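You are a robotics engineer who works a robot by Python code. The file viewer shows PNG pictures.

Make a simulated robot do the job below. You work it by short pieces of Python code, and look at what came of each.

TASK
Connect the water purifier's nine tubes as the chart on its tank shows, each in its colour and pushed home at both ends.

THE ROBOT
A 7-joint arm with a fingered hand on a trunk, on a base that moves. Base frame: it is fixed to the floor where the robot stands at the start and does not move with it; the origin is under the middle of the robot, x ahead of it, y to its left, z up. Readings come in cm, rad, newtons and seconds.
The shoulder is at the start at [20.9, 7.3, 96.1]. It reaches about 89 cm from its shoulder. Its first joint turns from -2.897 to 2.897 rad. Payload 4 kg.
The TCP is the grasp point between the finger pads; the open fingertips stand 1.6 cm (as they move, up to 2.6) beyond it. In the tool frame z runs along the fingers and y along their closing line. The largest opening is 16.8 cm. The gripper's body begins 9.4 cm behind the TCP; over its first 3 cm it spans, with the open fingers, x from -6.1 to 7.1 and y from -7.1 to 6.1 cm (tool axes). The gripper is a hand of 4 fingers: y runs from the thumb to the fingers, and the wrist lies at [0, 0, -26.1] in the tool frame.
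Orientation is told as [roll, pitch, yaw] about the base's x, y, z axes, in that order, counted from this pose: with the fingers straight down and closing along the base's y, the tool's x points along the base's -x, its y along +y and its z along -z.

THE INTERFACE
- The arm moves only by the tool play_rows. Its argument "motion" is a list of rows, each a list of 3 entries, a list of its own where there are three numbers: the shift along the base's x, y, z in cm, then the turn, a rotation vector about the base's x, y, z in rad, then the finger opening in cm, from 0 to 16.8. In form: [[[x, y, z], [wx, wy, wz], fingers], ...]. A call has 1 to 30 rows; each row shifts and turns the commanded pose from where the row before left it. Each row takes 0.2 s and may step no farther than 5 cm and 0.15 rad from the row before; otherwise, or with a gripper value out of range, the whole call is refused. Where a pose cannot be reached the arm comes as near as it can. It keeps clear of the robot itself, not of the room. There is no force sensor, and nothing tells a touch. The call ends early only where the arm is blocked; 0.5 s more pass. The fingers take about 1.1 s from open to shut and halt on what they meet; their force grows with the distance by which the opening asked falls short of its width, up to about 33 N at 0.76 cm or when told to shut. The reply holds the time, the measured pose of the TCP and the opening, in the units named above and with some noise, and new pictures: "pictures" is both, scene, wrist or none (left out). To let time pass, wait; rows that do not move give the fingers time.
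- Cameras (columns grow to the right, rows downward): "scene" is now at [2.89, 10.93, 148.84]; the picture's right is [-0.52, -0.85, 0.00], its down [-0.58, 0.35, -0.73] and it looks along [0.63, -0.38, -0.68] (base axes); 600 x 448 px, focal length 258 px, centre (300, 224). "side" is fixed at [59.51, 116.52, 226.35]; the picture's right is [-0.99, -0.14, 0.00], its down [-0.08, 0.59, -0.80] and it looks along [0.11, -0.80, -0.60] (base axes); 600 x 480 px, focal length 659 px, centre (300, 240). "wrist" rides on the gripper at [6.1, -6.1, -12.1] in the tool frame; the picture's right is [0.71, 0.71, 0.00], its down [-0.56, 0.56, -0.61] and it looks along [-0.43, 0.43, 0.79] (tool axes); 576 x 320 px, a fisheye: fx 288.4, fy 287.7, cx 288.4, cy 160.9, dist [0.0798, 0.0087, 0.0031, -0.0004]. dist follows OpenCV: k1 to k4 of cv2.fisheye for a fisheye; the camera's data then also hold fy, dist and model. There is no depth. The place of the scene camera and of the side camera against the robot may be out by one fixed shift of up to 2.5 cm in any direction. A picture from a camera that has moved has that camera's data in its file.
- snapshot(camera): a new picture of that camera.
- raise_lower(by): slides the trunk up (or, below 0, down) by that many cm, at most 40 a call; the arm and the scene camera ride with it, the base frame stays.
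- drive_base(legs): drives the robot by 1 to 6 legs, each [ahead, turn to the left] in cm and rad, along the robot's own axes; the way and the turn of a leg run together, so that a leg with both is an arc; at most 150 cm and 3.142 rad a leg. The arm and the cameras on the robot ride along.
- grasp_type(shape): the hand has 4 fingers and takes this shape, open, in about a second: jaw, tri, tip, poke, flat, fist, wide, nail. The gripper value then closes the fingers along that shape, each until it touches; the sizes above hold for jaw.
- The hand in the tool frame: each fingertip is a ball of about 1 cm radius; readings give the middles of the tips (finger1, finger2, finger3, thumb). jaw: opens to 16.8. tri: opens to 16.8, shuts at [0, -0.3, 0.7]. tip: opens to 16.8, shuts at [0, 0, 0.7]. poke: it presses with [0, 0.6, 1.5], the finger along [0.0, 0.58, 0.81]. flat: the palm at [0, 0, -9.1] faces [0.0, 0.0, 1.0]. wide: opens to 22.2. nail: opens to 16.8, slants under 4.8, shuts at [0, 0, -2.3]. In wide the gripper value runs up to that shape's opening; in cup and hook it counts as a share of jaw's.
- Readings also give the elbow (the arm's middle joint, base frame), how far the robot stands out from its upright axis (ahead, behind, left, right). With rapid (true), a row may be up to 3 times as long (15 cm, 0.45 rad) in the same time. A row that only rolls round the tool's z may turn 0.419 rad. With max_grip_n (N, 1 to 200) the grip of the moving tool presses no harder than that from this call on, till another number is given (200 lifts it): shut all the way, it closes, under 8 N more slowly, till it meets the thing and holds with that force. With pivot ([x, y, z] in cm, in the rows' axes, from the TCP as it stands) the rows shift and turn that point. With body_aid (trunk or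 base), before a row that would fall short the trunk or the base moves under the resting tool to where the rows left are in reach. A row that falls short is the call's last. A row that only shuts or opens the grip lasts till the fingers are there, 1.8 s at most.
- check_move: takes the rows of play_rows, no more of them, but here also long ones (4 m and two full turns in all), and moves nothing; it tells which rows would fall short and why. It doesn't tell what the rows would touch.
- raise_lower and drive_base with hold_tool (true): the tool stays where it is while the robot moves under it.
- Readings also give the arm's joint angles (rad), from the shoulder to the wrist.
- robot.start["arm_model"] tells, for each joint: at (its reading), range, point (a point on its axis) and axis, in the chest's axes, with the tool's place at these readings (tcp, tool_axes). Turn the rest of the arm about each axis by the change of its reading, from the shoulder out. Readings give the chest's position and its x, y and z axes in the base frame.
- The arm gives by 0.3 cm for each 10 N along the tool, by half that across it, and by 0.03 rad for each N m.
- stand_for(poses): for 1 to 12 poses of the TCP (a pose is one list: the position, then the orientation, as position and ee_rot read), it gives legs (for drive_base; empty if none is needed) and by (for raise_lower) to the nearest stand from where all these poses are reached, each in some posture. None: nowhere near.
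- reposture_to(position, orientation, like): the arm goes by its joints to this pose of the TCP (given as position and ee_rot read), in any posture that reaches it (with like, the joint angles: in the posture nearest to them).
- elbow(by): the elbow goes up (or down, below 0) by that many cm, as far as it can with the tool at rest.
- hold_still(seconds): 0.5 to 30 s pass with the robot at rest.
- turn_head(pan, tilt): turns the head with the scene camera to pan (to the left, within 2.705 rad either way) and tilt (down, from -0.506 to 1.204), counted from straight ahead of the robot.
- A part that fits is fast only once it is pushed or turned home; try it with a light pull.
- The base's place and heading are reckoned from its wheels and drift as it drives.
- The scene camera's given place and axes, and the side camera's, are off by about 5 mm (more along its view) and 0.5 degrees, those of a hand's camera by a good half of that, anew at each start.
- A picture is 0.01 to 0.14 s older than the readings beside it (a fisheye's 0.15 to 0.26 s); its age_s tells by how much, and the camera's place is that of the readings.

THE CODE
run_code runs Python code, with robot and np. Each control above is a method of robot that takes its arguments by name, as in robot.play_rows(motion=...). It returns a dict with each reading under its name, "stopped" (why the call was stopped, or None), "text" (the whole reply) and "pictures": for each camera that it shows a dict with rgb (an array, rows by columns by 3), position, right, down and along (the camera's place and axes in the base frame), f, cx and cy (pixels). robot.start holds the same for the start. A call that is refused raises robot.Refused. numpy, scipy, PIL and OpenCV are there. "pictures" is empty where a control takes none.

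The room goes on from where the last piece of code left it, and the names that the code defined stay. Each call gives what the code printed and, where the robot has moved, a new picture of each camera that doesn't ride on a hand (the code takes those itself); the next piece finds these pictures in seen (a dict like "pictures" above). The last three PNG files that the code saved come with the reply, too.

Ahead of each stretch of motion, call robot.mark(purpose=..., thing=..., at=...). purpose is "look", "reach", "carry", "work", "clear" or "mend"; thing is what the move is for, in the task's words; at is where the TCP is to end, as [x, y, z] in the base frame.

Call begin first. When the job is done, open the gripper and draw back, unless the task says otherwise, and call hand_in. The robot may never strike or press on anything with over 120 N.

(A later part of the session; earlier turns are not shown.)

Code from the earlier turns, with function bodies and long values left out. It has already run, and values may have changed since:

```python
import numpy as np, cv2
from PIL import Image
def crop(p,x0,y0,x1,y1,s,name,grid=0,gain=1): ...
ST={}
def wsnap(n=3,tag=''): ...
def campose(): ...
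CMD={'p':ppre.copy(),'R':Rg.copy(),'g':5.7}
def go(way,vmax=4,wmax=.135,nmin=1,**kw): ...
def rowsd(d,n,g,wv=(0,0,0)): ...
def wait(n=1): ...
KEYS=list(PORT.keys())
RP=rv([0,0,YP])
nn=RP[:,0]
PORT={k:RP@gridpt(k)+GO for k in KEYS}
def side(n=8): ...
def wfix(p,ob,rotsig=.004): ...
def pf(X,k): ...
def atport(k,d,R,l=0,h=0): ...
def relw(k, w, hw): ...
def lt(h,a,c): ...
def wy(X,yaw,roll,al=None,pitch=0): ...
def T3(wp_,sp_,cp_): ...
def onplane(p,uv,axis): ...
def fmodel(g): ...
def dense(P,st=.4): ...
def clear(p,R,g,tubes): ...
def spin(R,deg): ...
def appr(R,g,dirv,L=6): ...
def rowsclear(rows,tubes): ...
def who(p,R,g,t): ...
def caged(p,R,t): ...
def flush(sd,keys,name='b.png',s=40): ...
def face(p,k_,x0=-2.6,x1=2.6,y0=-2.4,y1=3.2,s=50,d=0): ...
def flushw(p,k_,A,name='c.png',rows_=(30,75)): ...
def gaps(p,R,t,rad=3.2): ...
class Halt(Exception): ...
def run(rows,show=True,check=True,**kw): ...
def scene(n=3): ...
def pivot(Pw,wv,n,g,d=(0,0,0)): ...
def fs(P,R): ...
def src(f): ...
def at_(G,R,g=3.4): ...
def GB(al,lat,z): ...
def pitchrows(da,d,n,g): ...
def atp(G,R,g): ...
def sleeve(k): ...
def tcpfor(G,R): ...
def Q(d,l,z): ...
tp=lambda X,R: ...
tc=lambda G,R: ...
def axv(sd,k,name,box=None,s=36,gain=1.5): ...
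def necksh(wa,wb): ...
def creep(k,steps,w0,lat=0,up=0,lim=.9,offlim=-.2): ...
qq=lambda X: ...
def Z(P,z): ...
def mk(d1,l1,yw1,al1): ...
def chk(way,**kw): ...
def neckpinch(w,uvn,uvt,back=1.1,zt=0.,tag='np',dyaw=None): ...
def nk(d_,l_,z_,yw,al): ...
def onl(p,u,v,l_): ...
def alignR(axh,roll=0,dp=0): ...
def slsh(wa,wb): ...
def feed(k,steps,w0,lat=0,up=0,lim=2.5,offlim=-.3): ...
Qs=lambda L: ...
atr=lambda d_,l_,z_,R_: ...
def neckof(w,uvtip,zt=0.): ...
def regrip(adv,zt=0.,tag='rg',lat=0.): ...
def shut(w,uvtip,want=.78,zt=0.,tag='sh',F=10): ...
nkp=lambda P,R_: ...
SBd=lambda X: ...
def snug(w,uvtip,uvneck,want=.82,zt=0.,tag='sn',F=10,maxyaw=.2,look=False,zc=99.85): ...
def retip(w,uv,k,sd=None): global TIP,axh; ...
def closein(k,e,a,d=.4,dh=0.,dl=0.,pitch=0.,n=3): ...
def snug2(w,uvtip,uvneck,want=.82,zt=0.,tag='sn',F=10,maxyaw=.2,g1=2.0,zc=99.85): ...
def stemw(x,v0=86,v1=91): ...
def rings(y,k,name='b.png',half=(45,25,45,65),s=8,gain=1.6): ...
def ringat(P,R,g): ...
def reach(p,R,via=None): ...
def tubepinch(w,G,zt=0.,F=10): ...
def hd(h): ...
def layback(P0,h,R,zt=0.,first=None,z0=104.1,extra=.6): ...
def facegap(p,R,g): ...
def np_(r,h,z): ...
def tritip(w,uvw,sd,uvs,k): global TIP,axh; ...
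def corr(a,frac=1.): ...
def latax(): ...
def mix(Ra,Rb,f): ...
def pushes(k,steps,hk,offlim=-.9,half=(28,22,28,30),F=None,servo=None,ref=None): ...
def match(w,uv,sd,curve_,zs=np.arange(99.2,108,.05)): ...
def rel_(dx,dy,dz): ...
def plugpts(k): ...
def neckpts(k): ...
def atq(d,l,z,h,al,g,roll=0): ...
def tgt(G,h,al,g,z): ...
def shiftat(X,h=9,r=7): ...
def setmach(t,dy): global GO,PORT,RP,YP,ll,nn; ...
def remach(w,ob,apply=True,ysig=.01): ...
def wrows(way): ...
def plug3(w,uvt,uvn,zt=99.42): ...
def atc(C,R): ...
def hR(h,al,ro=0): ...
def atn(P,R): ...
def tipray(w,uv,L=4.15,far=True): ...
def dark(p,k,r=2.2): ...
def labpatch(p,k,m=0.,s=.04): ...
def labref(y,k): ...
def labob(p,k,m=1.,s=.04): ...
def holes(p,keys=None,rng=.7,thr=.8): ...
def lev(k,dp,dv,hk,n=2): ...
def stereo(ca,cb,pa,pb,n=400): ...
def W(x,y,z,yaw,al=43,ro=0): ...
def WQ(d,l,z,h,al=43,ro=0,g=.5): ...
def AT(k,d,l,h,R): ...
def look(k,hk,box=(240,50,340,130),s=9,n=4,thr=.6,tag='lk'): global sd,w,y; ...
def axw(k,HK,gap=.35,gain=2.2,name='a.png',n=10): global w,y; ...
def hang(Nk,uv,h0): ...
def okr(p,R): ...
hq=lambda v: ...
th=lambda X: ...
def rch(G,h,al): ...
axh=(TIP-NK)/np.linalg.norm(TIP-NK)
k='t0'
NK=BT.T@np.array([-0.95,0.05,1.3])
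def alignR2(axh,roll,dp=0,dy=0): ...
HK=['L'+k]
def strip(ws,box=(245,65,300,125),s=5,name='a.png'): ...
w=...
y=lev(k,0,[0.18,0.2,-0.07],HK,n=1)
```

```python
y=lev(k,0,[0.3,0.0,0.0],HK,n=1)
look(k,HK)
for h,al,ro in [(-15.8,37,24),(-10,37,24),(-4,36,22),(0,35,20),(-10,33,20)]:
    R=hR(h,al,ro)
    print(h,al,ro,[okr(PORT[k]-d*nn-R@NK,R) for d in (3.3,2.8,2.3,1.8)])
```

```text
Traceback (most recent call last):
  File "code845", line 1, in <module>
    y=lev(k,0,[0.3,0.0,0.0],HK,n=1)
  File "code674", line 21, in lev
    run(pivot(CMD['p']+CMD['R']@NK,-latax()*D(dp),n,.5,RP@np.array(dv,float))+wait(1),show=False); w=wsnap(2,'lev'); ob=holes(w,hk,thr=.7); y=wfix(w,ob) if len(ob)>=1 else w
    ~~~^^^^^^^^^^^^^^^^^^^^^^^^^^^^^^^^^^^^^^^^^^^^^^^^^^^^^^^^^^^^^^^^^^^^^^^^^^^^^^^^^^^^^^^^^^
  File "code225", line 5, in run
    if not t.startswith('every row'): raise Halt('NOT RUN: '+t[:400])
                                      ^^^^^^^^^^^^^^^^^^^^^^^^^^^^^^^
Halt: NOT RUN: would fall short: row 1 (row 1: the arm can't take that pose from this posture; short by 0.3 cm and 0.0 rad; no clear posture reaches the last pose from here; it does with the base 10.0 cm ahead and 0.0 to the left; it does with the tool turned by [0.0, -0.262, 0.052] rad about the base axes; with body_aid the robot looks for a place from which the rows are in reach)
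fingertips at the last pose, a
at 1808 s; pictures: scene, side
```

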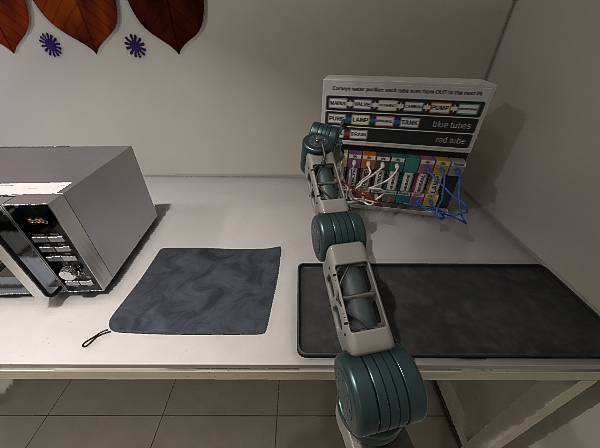

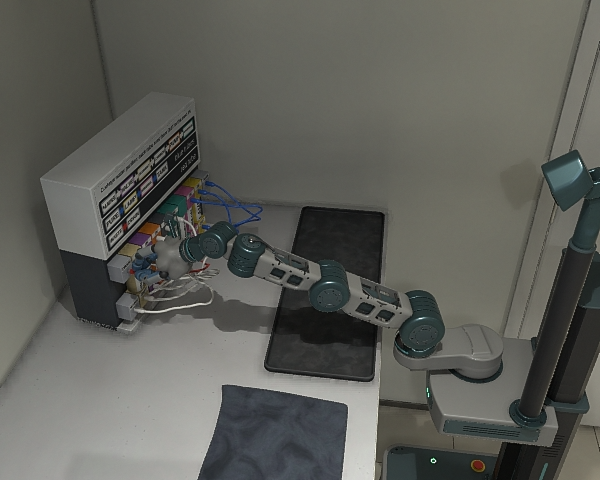

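```python
for h,al,ro in [(-15.8,37,24),(-12,37,24),(-8,37,24),(-4,36,22),(0,35,20),(0,37,24),(-12,34,24),(-8,33,24),(-4,33,24),(4,35,24)]:
    R=hR(h,al,ro)
    print(h,al,ro,[okr(PORT[k]-d*nn-R@NK,R) for d in (3.3,3.0,2.7,2.3,1.9,1.5)])
print(ST['joints'] if 'joints' in ST else ST.keys())
```

```text
-15.8 37 24 ['ok', '0.5', '0.8', '1.2', '1.6', '2.0']
-12 37 24 ['ok', 'ok', 'ok', '0.8', '1.5', '1.9']
-8 37 24 ['ok', 'ok', 'ok', 'ok', 'ok', '1.1']
-4 36 22 ['ok', 'ok', 'ok', 'ok', 'ok', 'ok']
0 35 20 ['ok', 'ok', 'ok', 'ok', 'ok', 'ok']
0 37 24 ['ok', 'ok', 'ok', 'ok', 'ok', 'ok']
-12 34 24 ['ok', 'ok', 'ok', 'ok', 'ok', 'ok']
-8 33 24 ['ok', 'ok', 'ok', 'ok', 'ok', 'ok']
-4 33 24 ['ok', 'ok', 'ok', 'ok', 'ok', 'ok']
4 35 24 ['ok', 'ok', 'ok', 'ok', 'ok', 'ok']
dict_keys(['stopped', 'text', 't', 'position', 'ee_rot', 'gripper_width', 'shape', 'fingertips', 'joint angles', 'elbow', "joints allow a turn about the tool's z of", 'trunk travel left (down, up)', 'robot x, y, heading', 'stands out', 'chest position', 'chest axes', 'head pan, tilt', 'pictures'])
at 1808 s; pictures: scene, side
```

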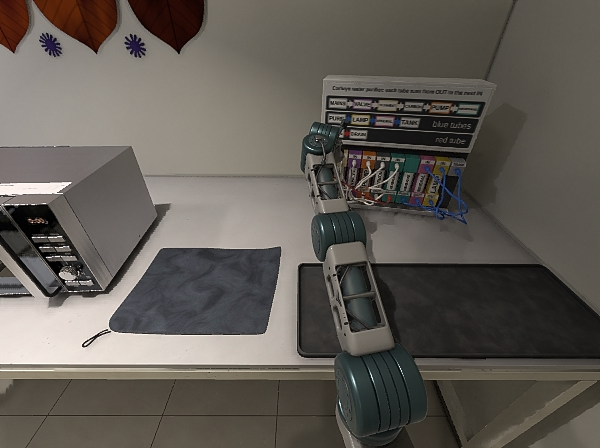

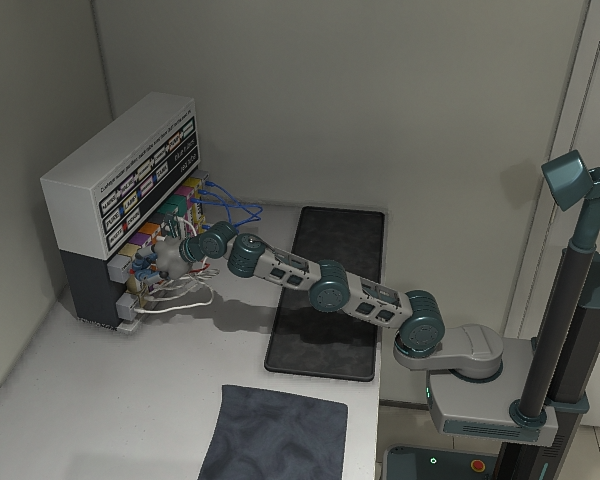

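```python
from scipy.spatial.transform import Rotation as Ro
def turnto(h,al,ro,dv,n=2):
    R=hR(h,al,ro); wv=Ro.from_matrix(R@CMD['R'].T).as_rotvec()
    run(pivot(CMD['p']+CMD['R']@NK,wv,n,.5,RP@np.array(dv,float))+wait(1),show=False)
    f=np.array(ST['fingertips']); print('d',np.linalg.norm(f[1]-f[2]).round(2))
print(np.degrees(Ro.from_matrix(hR(-15.8,37,24)@CMD['R'].T).as_rotvec()))
turnto(-11.5,36,24,[0.25,0,0])
look(k,HK)
```

```text
[-0.03 -0.06  0.02]
d 1.71
['t0'] tip [0.5  0.57 0.09] NK [-3.5   0.01  0.05] off [-0.31  0.13  0.08]
at 1809 s; pictures: scene, side, a.png, b.png
```

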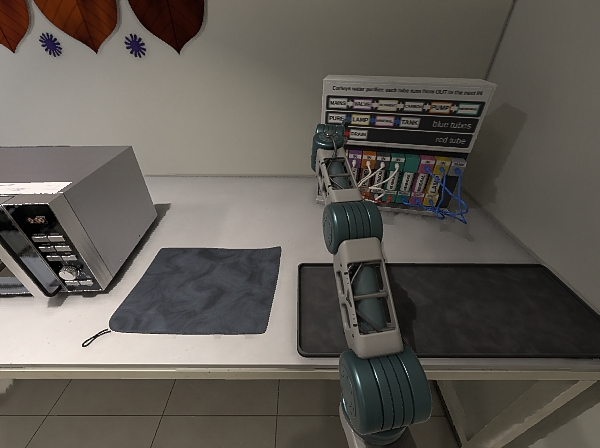

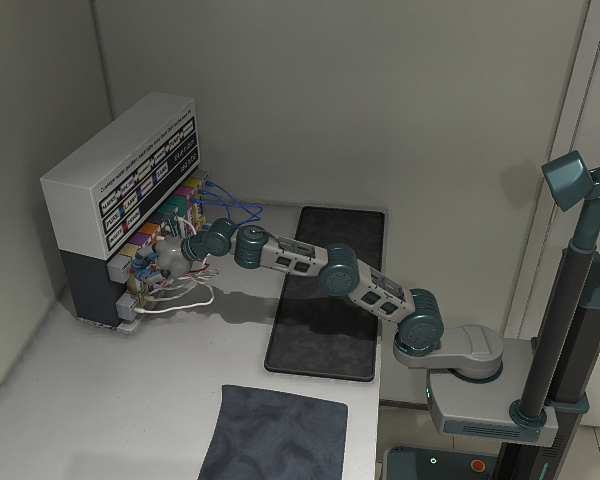

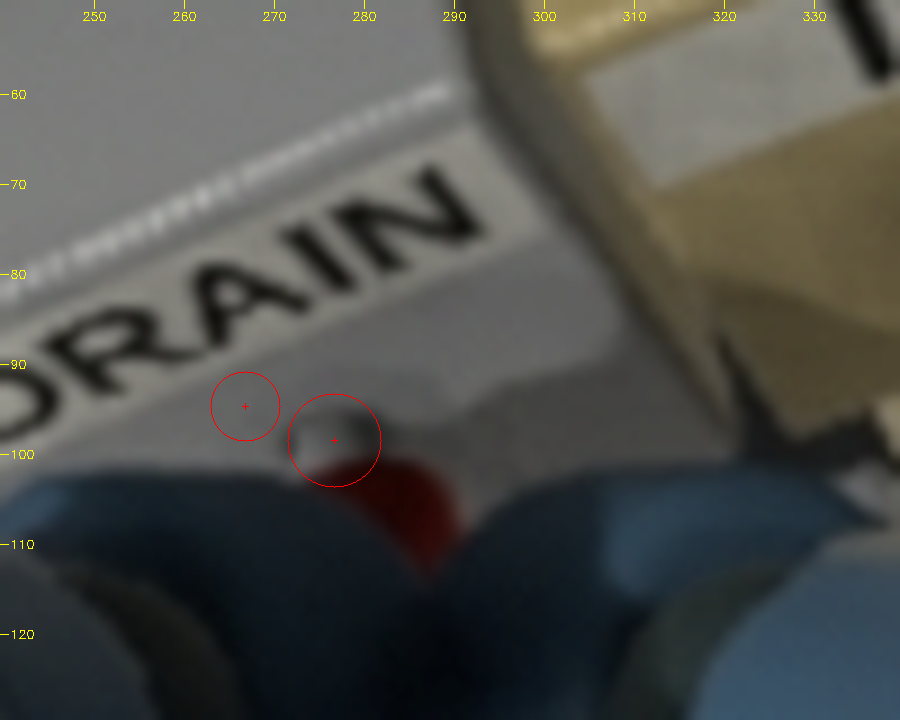

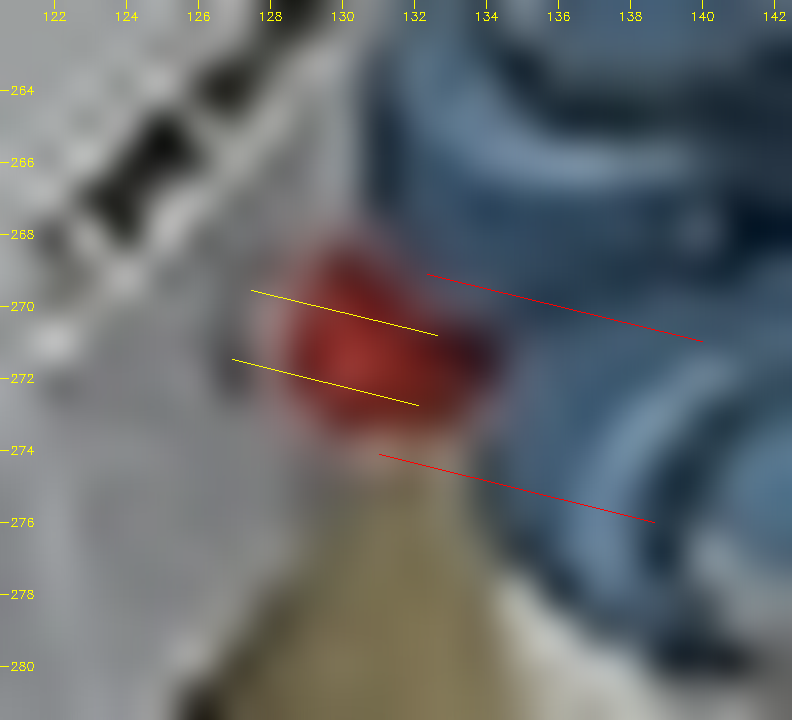

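```python
turnto(-6,35,23,[0.15,0,-0.03])
look(k,HK)
```

```text
d 1.71
['t0'] tip [0.53 0.89 0.08] NK [-3.41 -0.02 -0.  ] off [-0.37  0.11  0.06]
at 1810 s; pictures: scene, side, a.png, b.png
```

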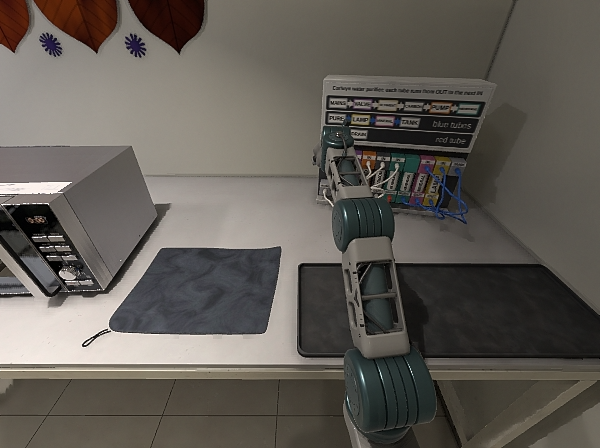

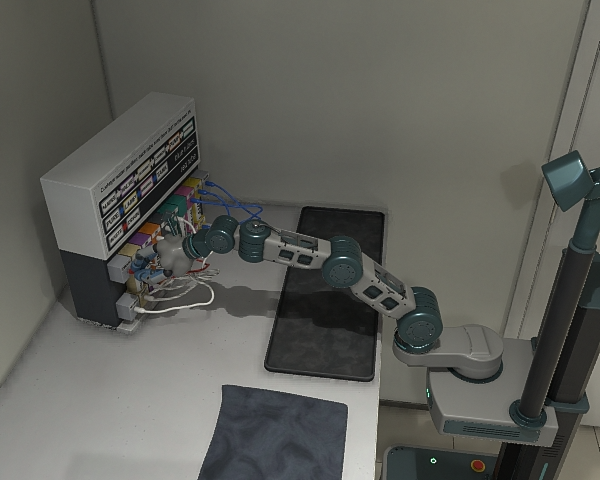

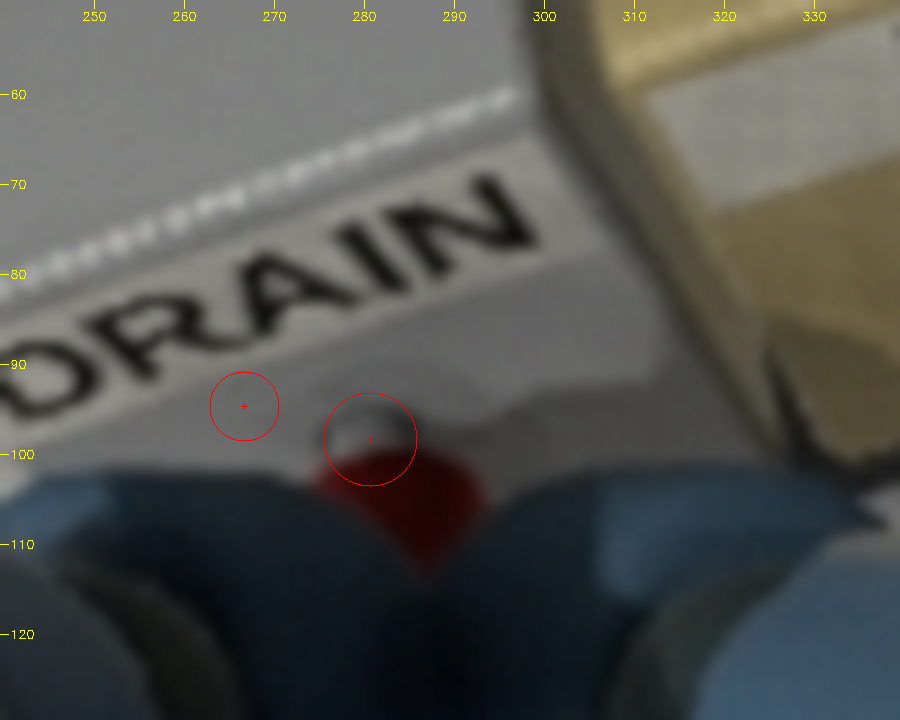

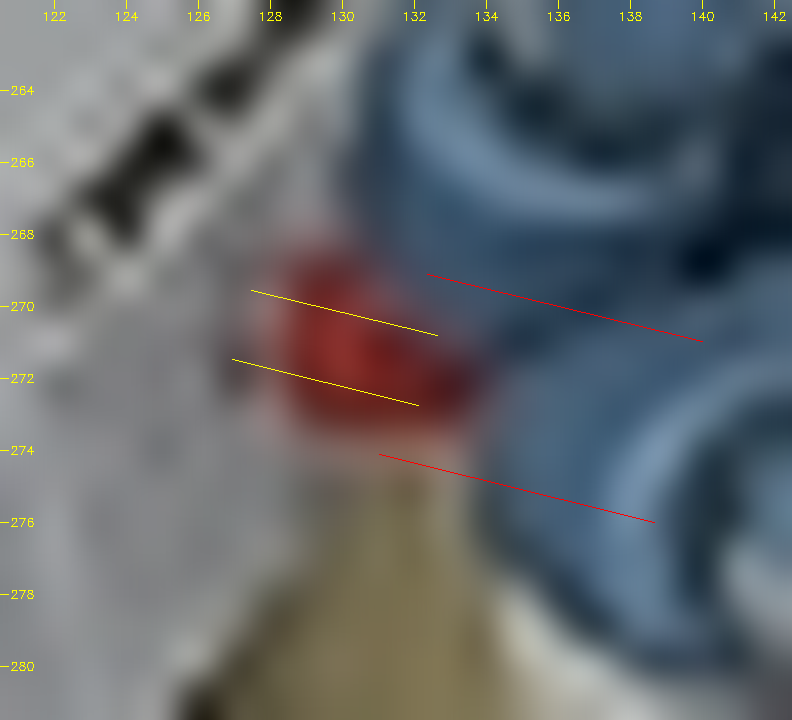

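```python
turnto(-2,34.5,22,[0.05,0,0])
y=pushes(k,[.2,.2],HK,offlim=-.75,F=28,servo=(-.02,.02),ref=NK)
sd=side(12); axv(sd,k,'b.png')
```

```text
d 1.71
0 1 pt [-3.43  0.05 -0.01] off [-0.44  0.17  0.04] d 1.71 0.34
0.2 1 pt [-3.39  0.07  0.03] off [-0.6   0.25  0.06] d 1.71 0.34
0.2 1 pt [-3.3   0.05 -0.01] off [-0.7   0.3   0.03] d 1.71 0.37
at 1812 s; pictures: scene, side, a.png, b.png
```

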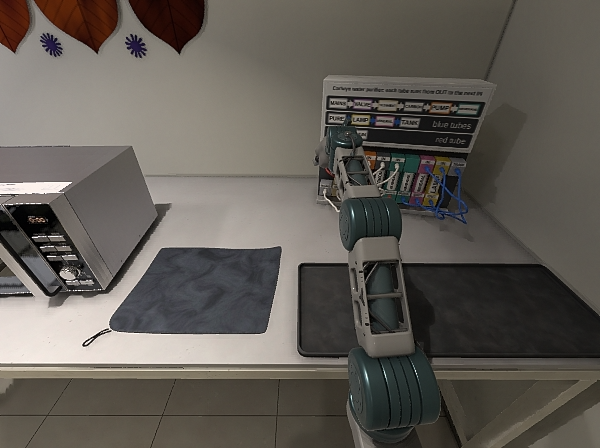

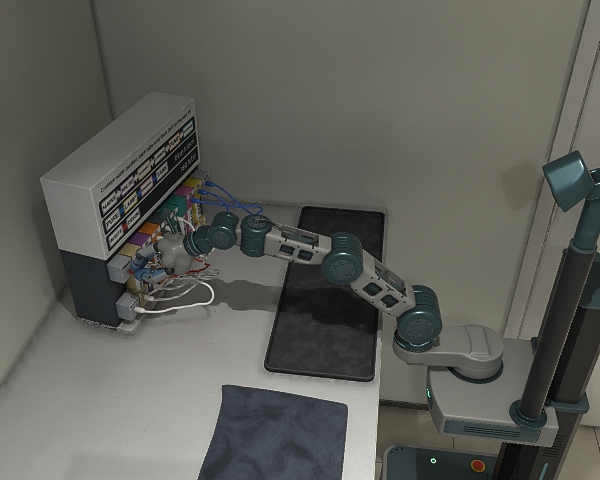

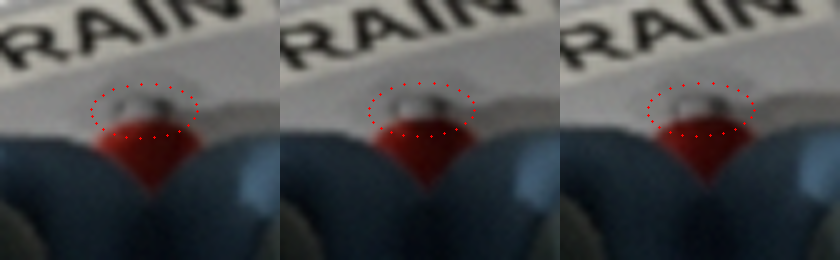

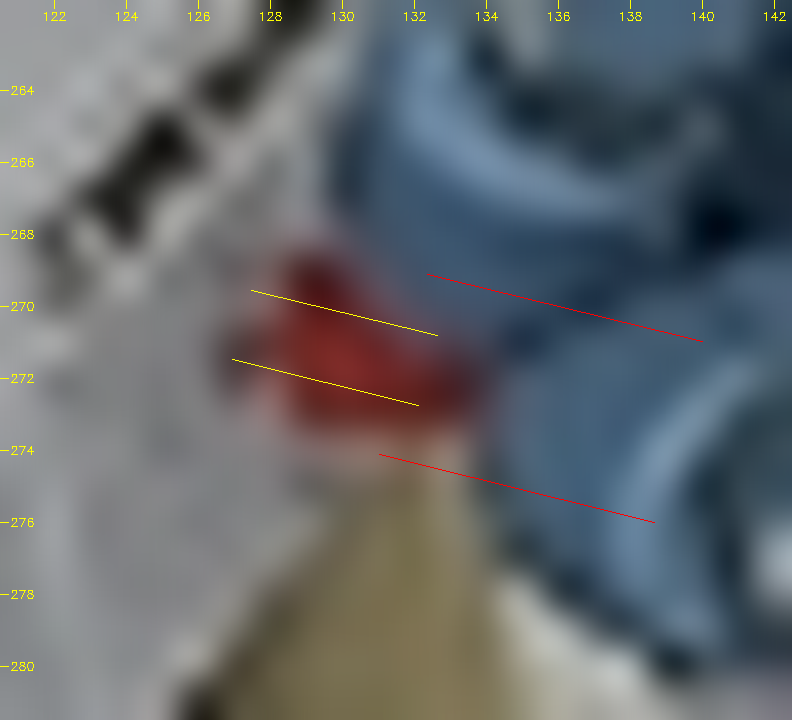

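```python
axw(k,HK,gap=.55)
print(ST['position'],CMD['p'], RP.T@(np.array(ST['position'])-CMD['p']))
```

```text
['t0'] [-3.3   0.05 -0.01] [array([-2.85, -1.49,  1.33]), array([-3.7 , -0.94,  0.06]), array([-3.75,  0.66,  0.68]), array([-2.73,  0.09,  1.94])] [-0.7   0.3   0.03]
[113.68, -5.8, 120.29] [114.58  -6.32 120.41] [-0.99  0.32 -0.12]
at 1812 s; pictures: a.png
```

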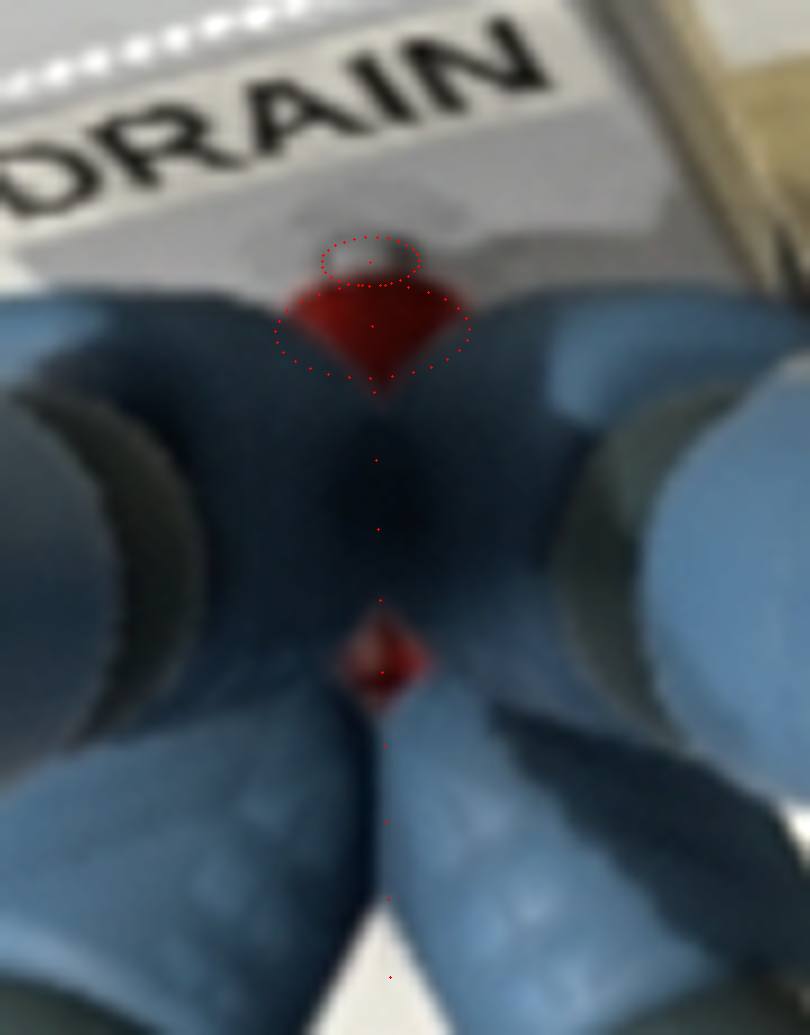

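```python
print(RP.T@(w['pt']-CMD['p']), RP.T@(y['pt']-w['pt']))
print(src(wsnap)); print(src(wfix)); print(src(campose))
print(np.degrees(Ro.from_matrix(w['Rt']@CMD['R'].T).as_rotvec()))
try:
    print(len(WS), type(WS))
except Exception as e: print(e)
```

```text
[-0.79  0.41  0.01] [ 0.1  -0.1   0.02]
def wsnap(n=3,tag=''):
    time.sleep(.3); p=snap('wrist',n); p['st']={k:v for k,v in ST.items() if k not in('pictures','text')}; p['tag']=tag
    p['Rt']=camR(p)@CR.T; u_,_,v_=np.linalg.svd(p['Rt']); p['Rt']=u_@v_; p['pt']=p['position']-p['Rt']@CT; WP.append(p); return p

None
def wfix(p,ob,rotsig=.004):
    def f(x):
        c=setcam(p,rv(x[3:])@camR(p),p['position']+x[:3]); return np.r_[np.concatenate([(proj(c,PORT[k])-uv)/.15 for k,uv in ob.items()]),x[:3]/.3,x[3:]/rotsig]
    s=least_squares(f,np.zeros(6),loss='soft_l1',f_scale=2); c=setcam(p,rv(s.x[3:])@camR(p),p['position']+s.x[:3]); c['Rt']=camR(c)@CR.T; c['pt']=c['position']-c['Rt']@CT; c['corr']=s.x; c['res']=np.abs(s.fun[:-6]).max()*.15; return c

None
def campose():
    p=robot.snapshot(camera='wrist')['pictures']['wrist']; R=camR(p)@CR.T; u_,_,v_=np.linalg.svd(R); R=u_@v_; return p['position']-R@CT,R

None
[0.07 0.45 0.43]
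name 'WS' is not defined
at 1812 s; pictures: none, as the robot has not moved
```

```python
y=pushes(k,[.15,.12],HK,offlim=-.9,F=28,servo=(.0,-.1),ref=NK)
sd=side(12); axv(sd,k,'b.png')
```

```text
0 1 pt [-3.3   0.05 -0.01] off [-0.7   0.3   0.03] d 1.71 0.37
0.15 1 pt [-3.23  0.06  0.01] off [-0.78  0.36  0.13] d 1.71 0.37
0.12 1 pt [-3.2   0.08 -0.03] off [-0.86  0.43  0.19] d 1.71 0.36
at 1813 s; pictures: scene, side, a.png, b.png
```

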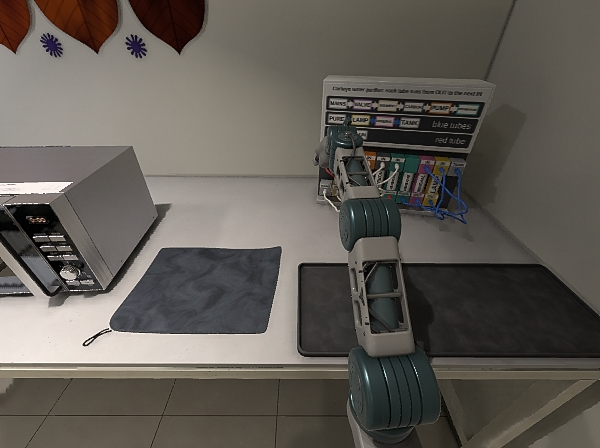

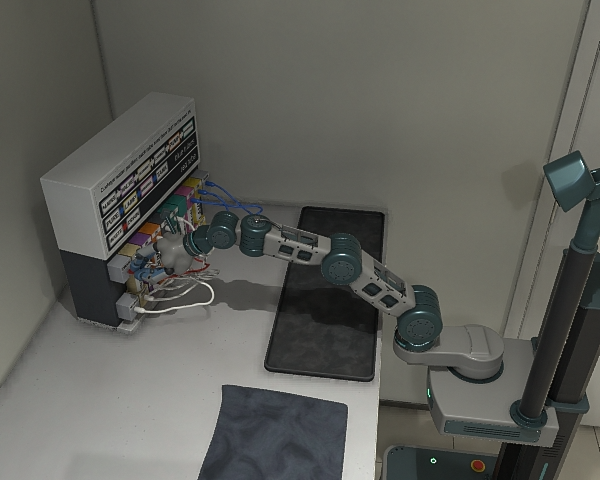

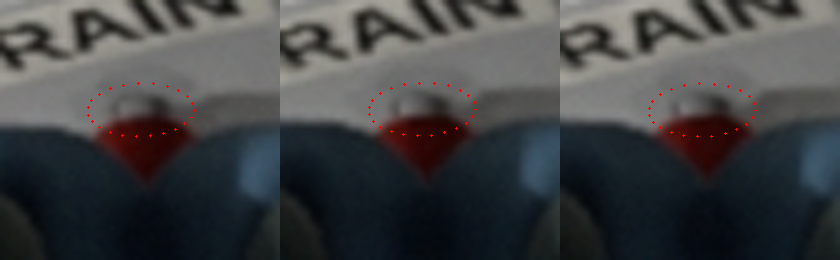

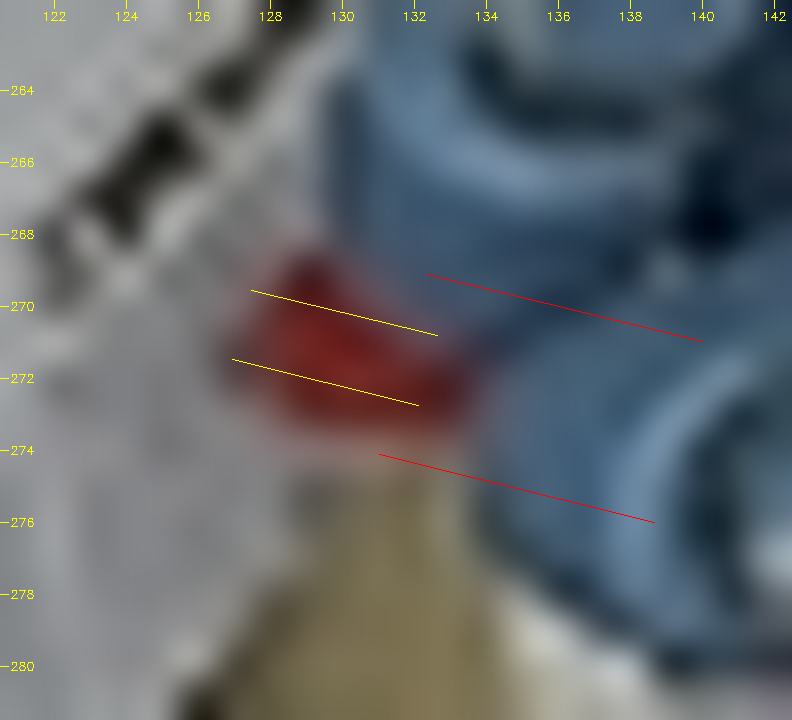

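```python
y=lev(k,0,[0.0,0.3,0.0],HK,n=1)
rings(y,k,'a.png',half=(28,22,28,30),s=8,gain=1.8)
sd=side(12); axv(sd,k,'b.png')
```

```text
1 NK [-2.93  0.23 -0.25] off [-0.6   0.28 -0.03] d 1.71
at 1814 s; pictures: scene, side, a.png, b.png
```

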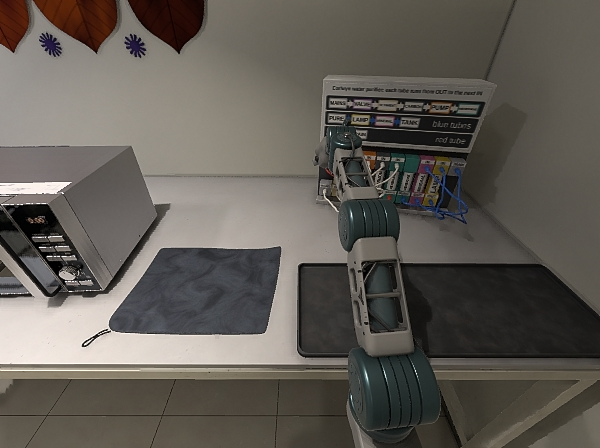

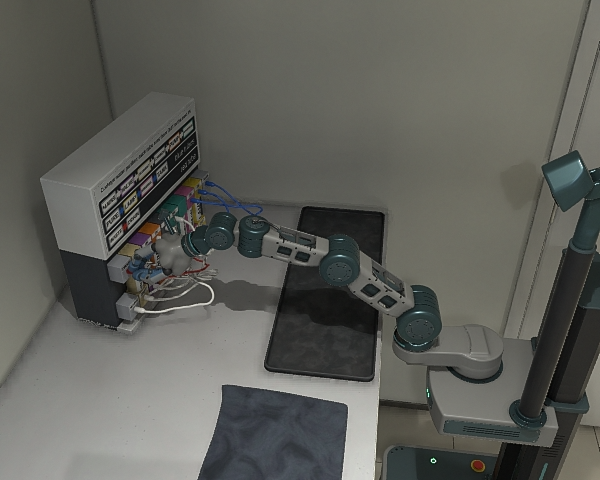

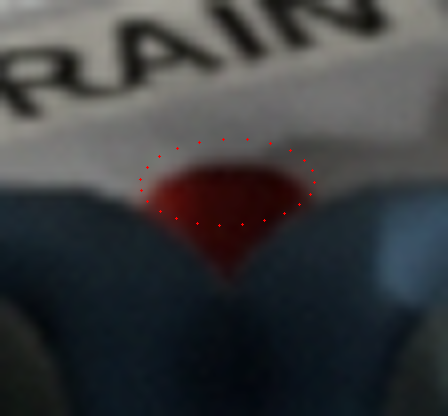

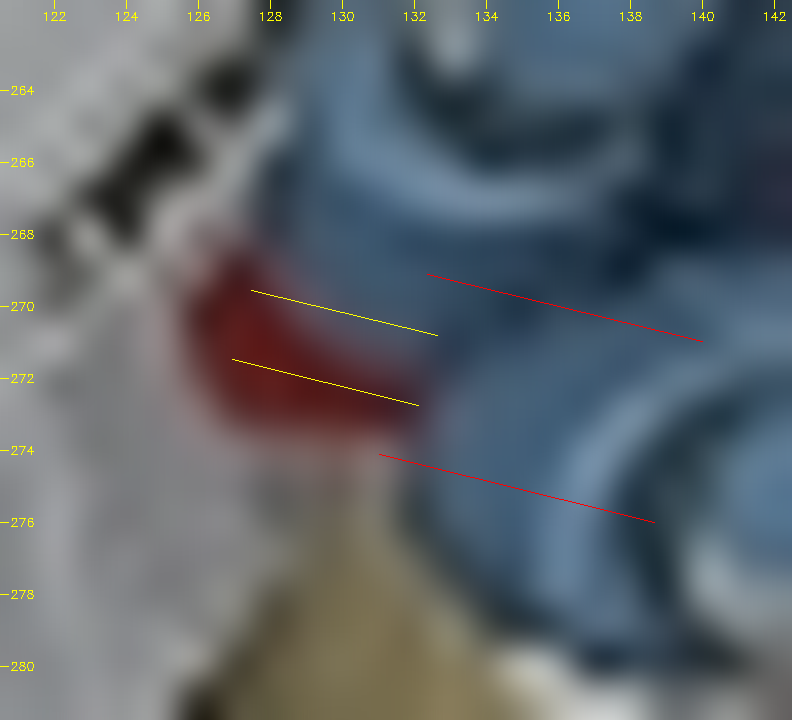

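```python
y=lev(k,0,[0.1,-0.12,0.2],HK,n=1)
rings(y,k,'a.png',half=(28,22,28,30),s=8,gain=1.8)
sd=side(12); axv(sd,k,'b.png')
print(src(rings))
```

```text
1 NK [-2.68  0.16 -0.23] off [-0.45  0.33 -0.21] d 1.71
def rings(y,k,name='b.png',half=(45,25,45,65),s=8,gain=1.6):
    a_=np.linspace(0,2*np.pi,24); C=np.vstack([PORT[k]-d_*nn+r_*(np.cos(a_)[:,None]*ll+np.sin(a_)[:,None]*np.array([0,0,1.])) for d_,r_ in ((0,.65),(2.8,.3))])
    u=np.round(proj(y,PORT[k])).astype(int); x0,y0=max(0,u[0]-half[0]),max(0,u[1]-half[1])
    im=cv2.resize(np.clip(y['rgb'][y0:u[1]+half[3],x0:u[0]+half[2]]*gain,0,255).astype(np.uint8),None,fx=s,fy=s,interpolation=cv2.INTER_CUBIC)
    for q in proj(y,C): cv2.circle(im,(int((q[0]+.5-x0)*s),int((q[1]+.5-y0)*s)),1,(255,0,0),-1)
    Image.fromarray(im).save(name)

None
at 1814 s; pictures: scene, side, a.png, b.png
```

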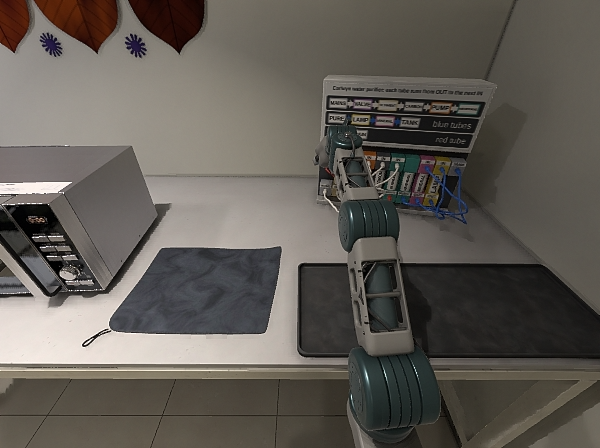

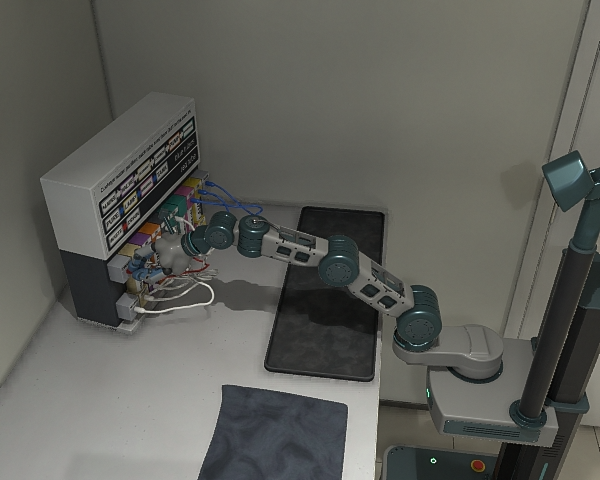

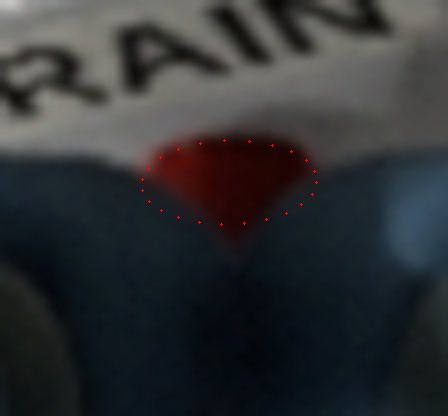

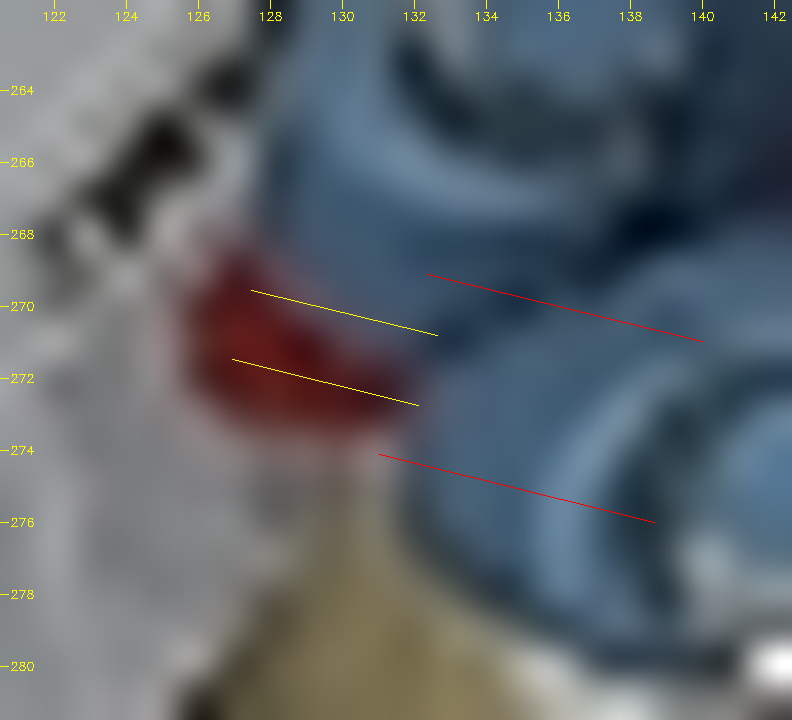

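```python
y=pushes(k,[.2],HK,offlim=-.9,F=28,ref=NK); Image.open('a.png').save('c.png')
y=pushes(k,[-.8,-.45],HK,F=8,ref=NK)
sd=side(12); axv(sd,k,'b.png')
```

```text
0 1 pt [-2.68  0.16 -0.23] off [-0.45  0.33 -0.21] d 1.71 0.37
0.2 1 pt [-2.72  0.13 -0.09] off [-0.68  0.31 -0.07] d 1.71 0.37
0 1 pt [-2.72  0.13 -0.09] off [-0.68  0.31 -0.07] d 1.71 0.37
-0.8 1 pt [-2.8   0.1  -0.03] off [ 0.02  0.27 -0.02] d 1.71 0.3
-0.45 1 pt [-3.03 -0.14 -0.04] off [ 0.23  0.03 -0.03] d 1.71 0.3
at 1816 s; pictures: scene, side, c.png, a.png, b.png
```

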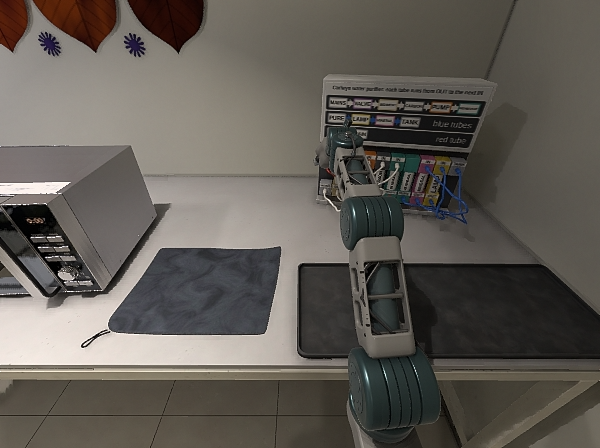

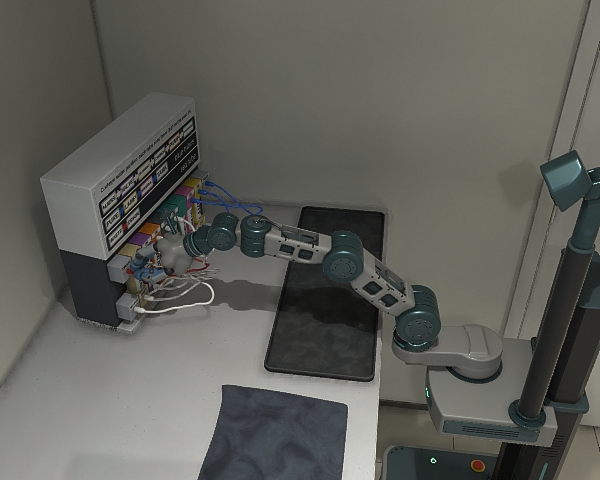

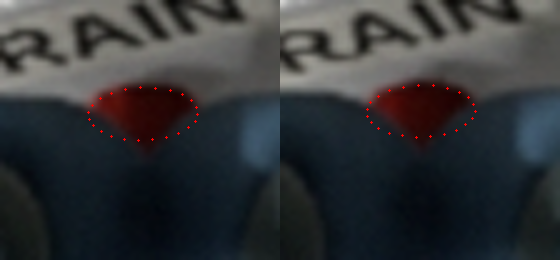

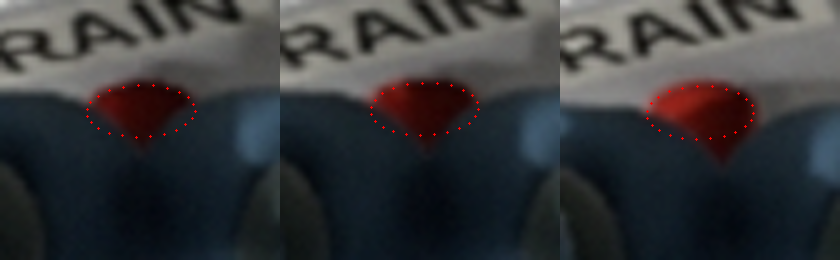

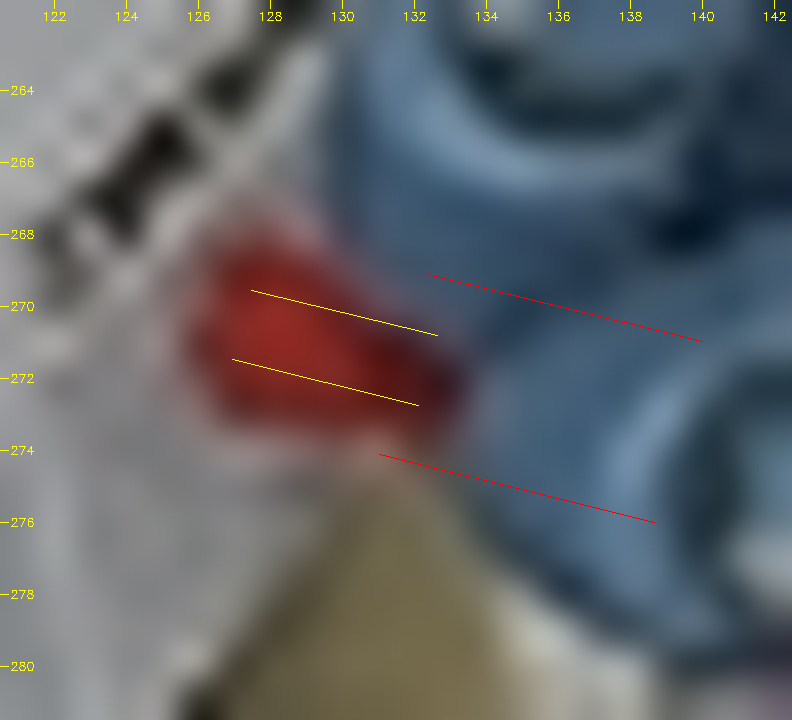

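```python
robot.mark(purpose='clear',thing='red tube',at=[float(x) for x in CMD['p']+RP@np.array([-4,0,4.5])])
run(rowsd([0,0,0],1,3.2)+rowsd(RP@np.array([-4,0,4.5]),4,3.2),show=False,max_grip_n=26)
w=wsnap(4,'clear'); Image.fromarray(cv2.resize(np.clip(w['rgb']*1.5,0,255).astype(np.uint8),None,fx=2,fy=2,interpolation=cv2.INTER_CUBIC)).save('a.png')
sd=side(12); crop(sd,100,220,240,330,7,'b.png',gain=1.4)
```

```text
at 1819 s; pictures: scene, side, a.png, b.png
```

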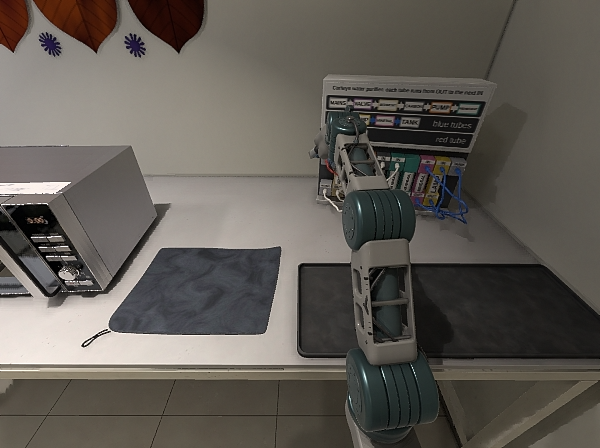

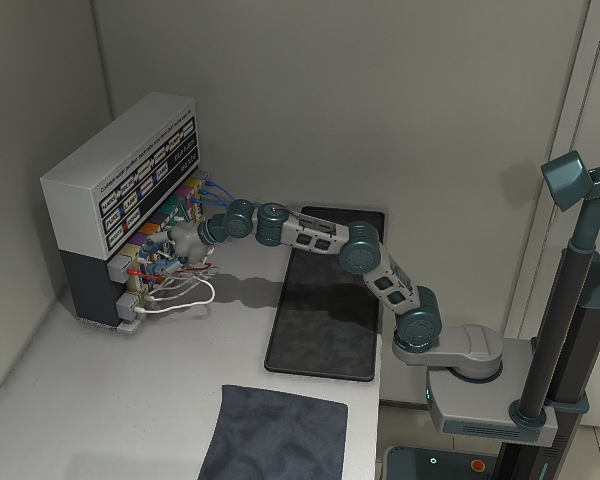

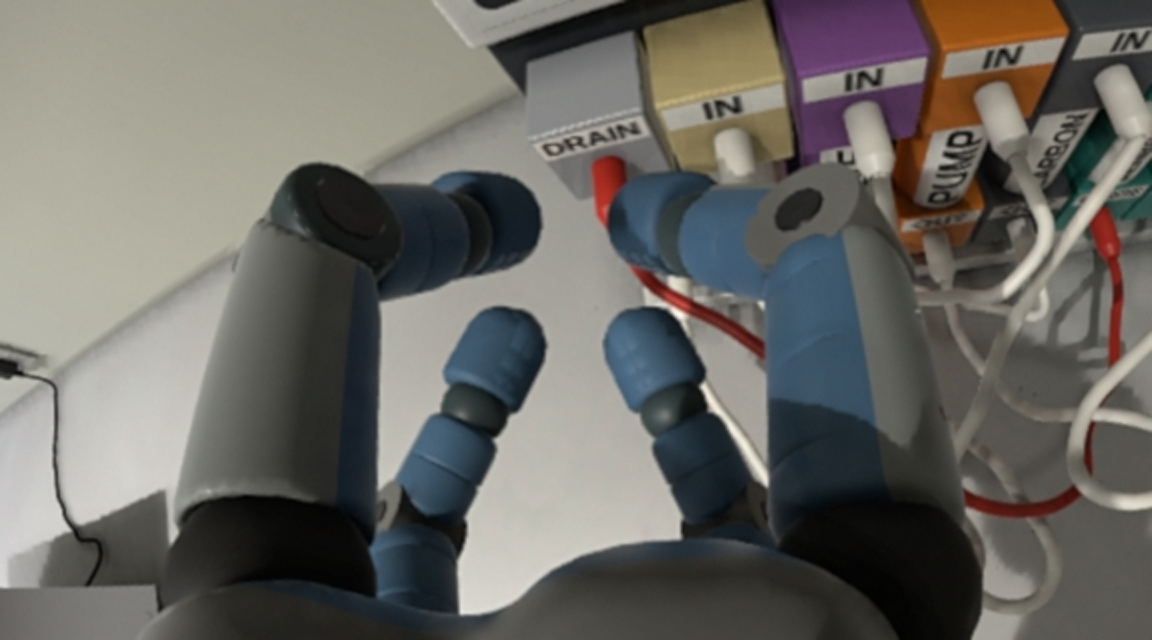

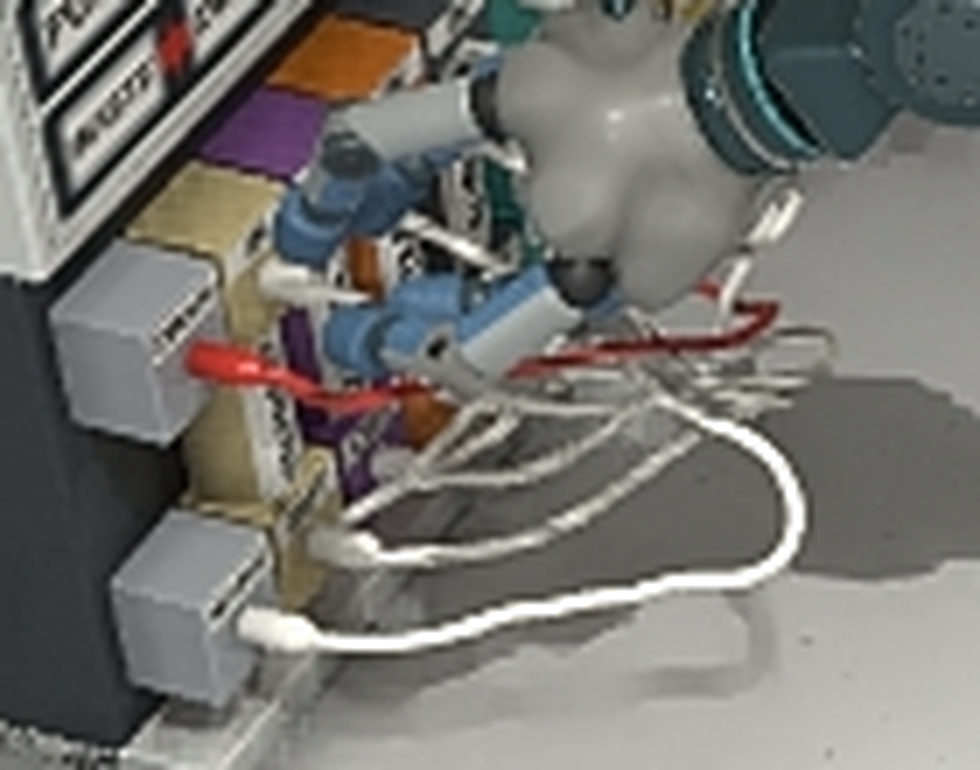

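```python
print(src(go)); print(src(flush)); print(KEYS)
R=hR(-18,35,0); p=Q(22,22,132); print(p,okr(p,R),CMD['p'])
```

```text
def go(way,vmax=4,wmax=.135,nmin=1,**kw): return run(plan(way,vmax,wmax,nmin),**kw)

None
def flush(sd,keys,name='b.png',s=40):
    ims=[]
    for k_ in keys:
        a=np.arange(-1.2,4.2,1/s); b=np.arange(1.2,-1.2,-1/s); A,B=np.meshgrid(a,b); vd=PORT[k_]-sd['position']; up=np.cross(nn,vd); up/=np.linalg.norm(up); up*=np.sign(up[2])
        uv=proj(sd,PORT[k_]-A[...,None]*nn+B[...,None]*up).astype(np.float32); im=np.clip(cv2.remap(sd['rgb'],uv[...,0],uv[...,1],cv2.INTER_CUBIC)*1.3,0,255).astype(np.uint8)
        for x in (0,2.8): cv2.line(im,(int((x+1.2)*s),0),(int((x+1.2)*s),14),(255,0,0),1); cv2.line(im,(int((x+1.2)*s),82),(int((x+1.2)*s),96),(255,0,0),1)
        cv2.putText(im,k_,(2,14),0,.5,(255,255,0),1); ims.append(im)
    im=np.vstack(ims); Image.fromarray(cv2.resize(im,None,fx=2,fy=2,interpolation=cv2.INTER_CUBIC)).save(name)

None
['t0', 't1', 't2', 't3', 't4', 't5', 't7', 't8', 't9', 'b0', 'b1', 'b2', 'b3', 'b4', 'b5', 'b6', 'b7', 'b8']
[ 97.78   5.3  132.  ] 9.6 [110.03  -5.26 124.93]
at 1819 s; pictures: scene, side
```

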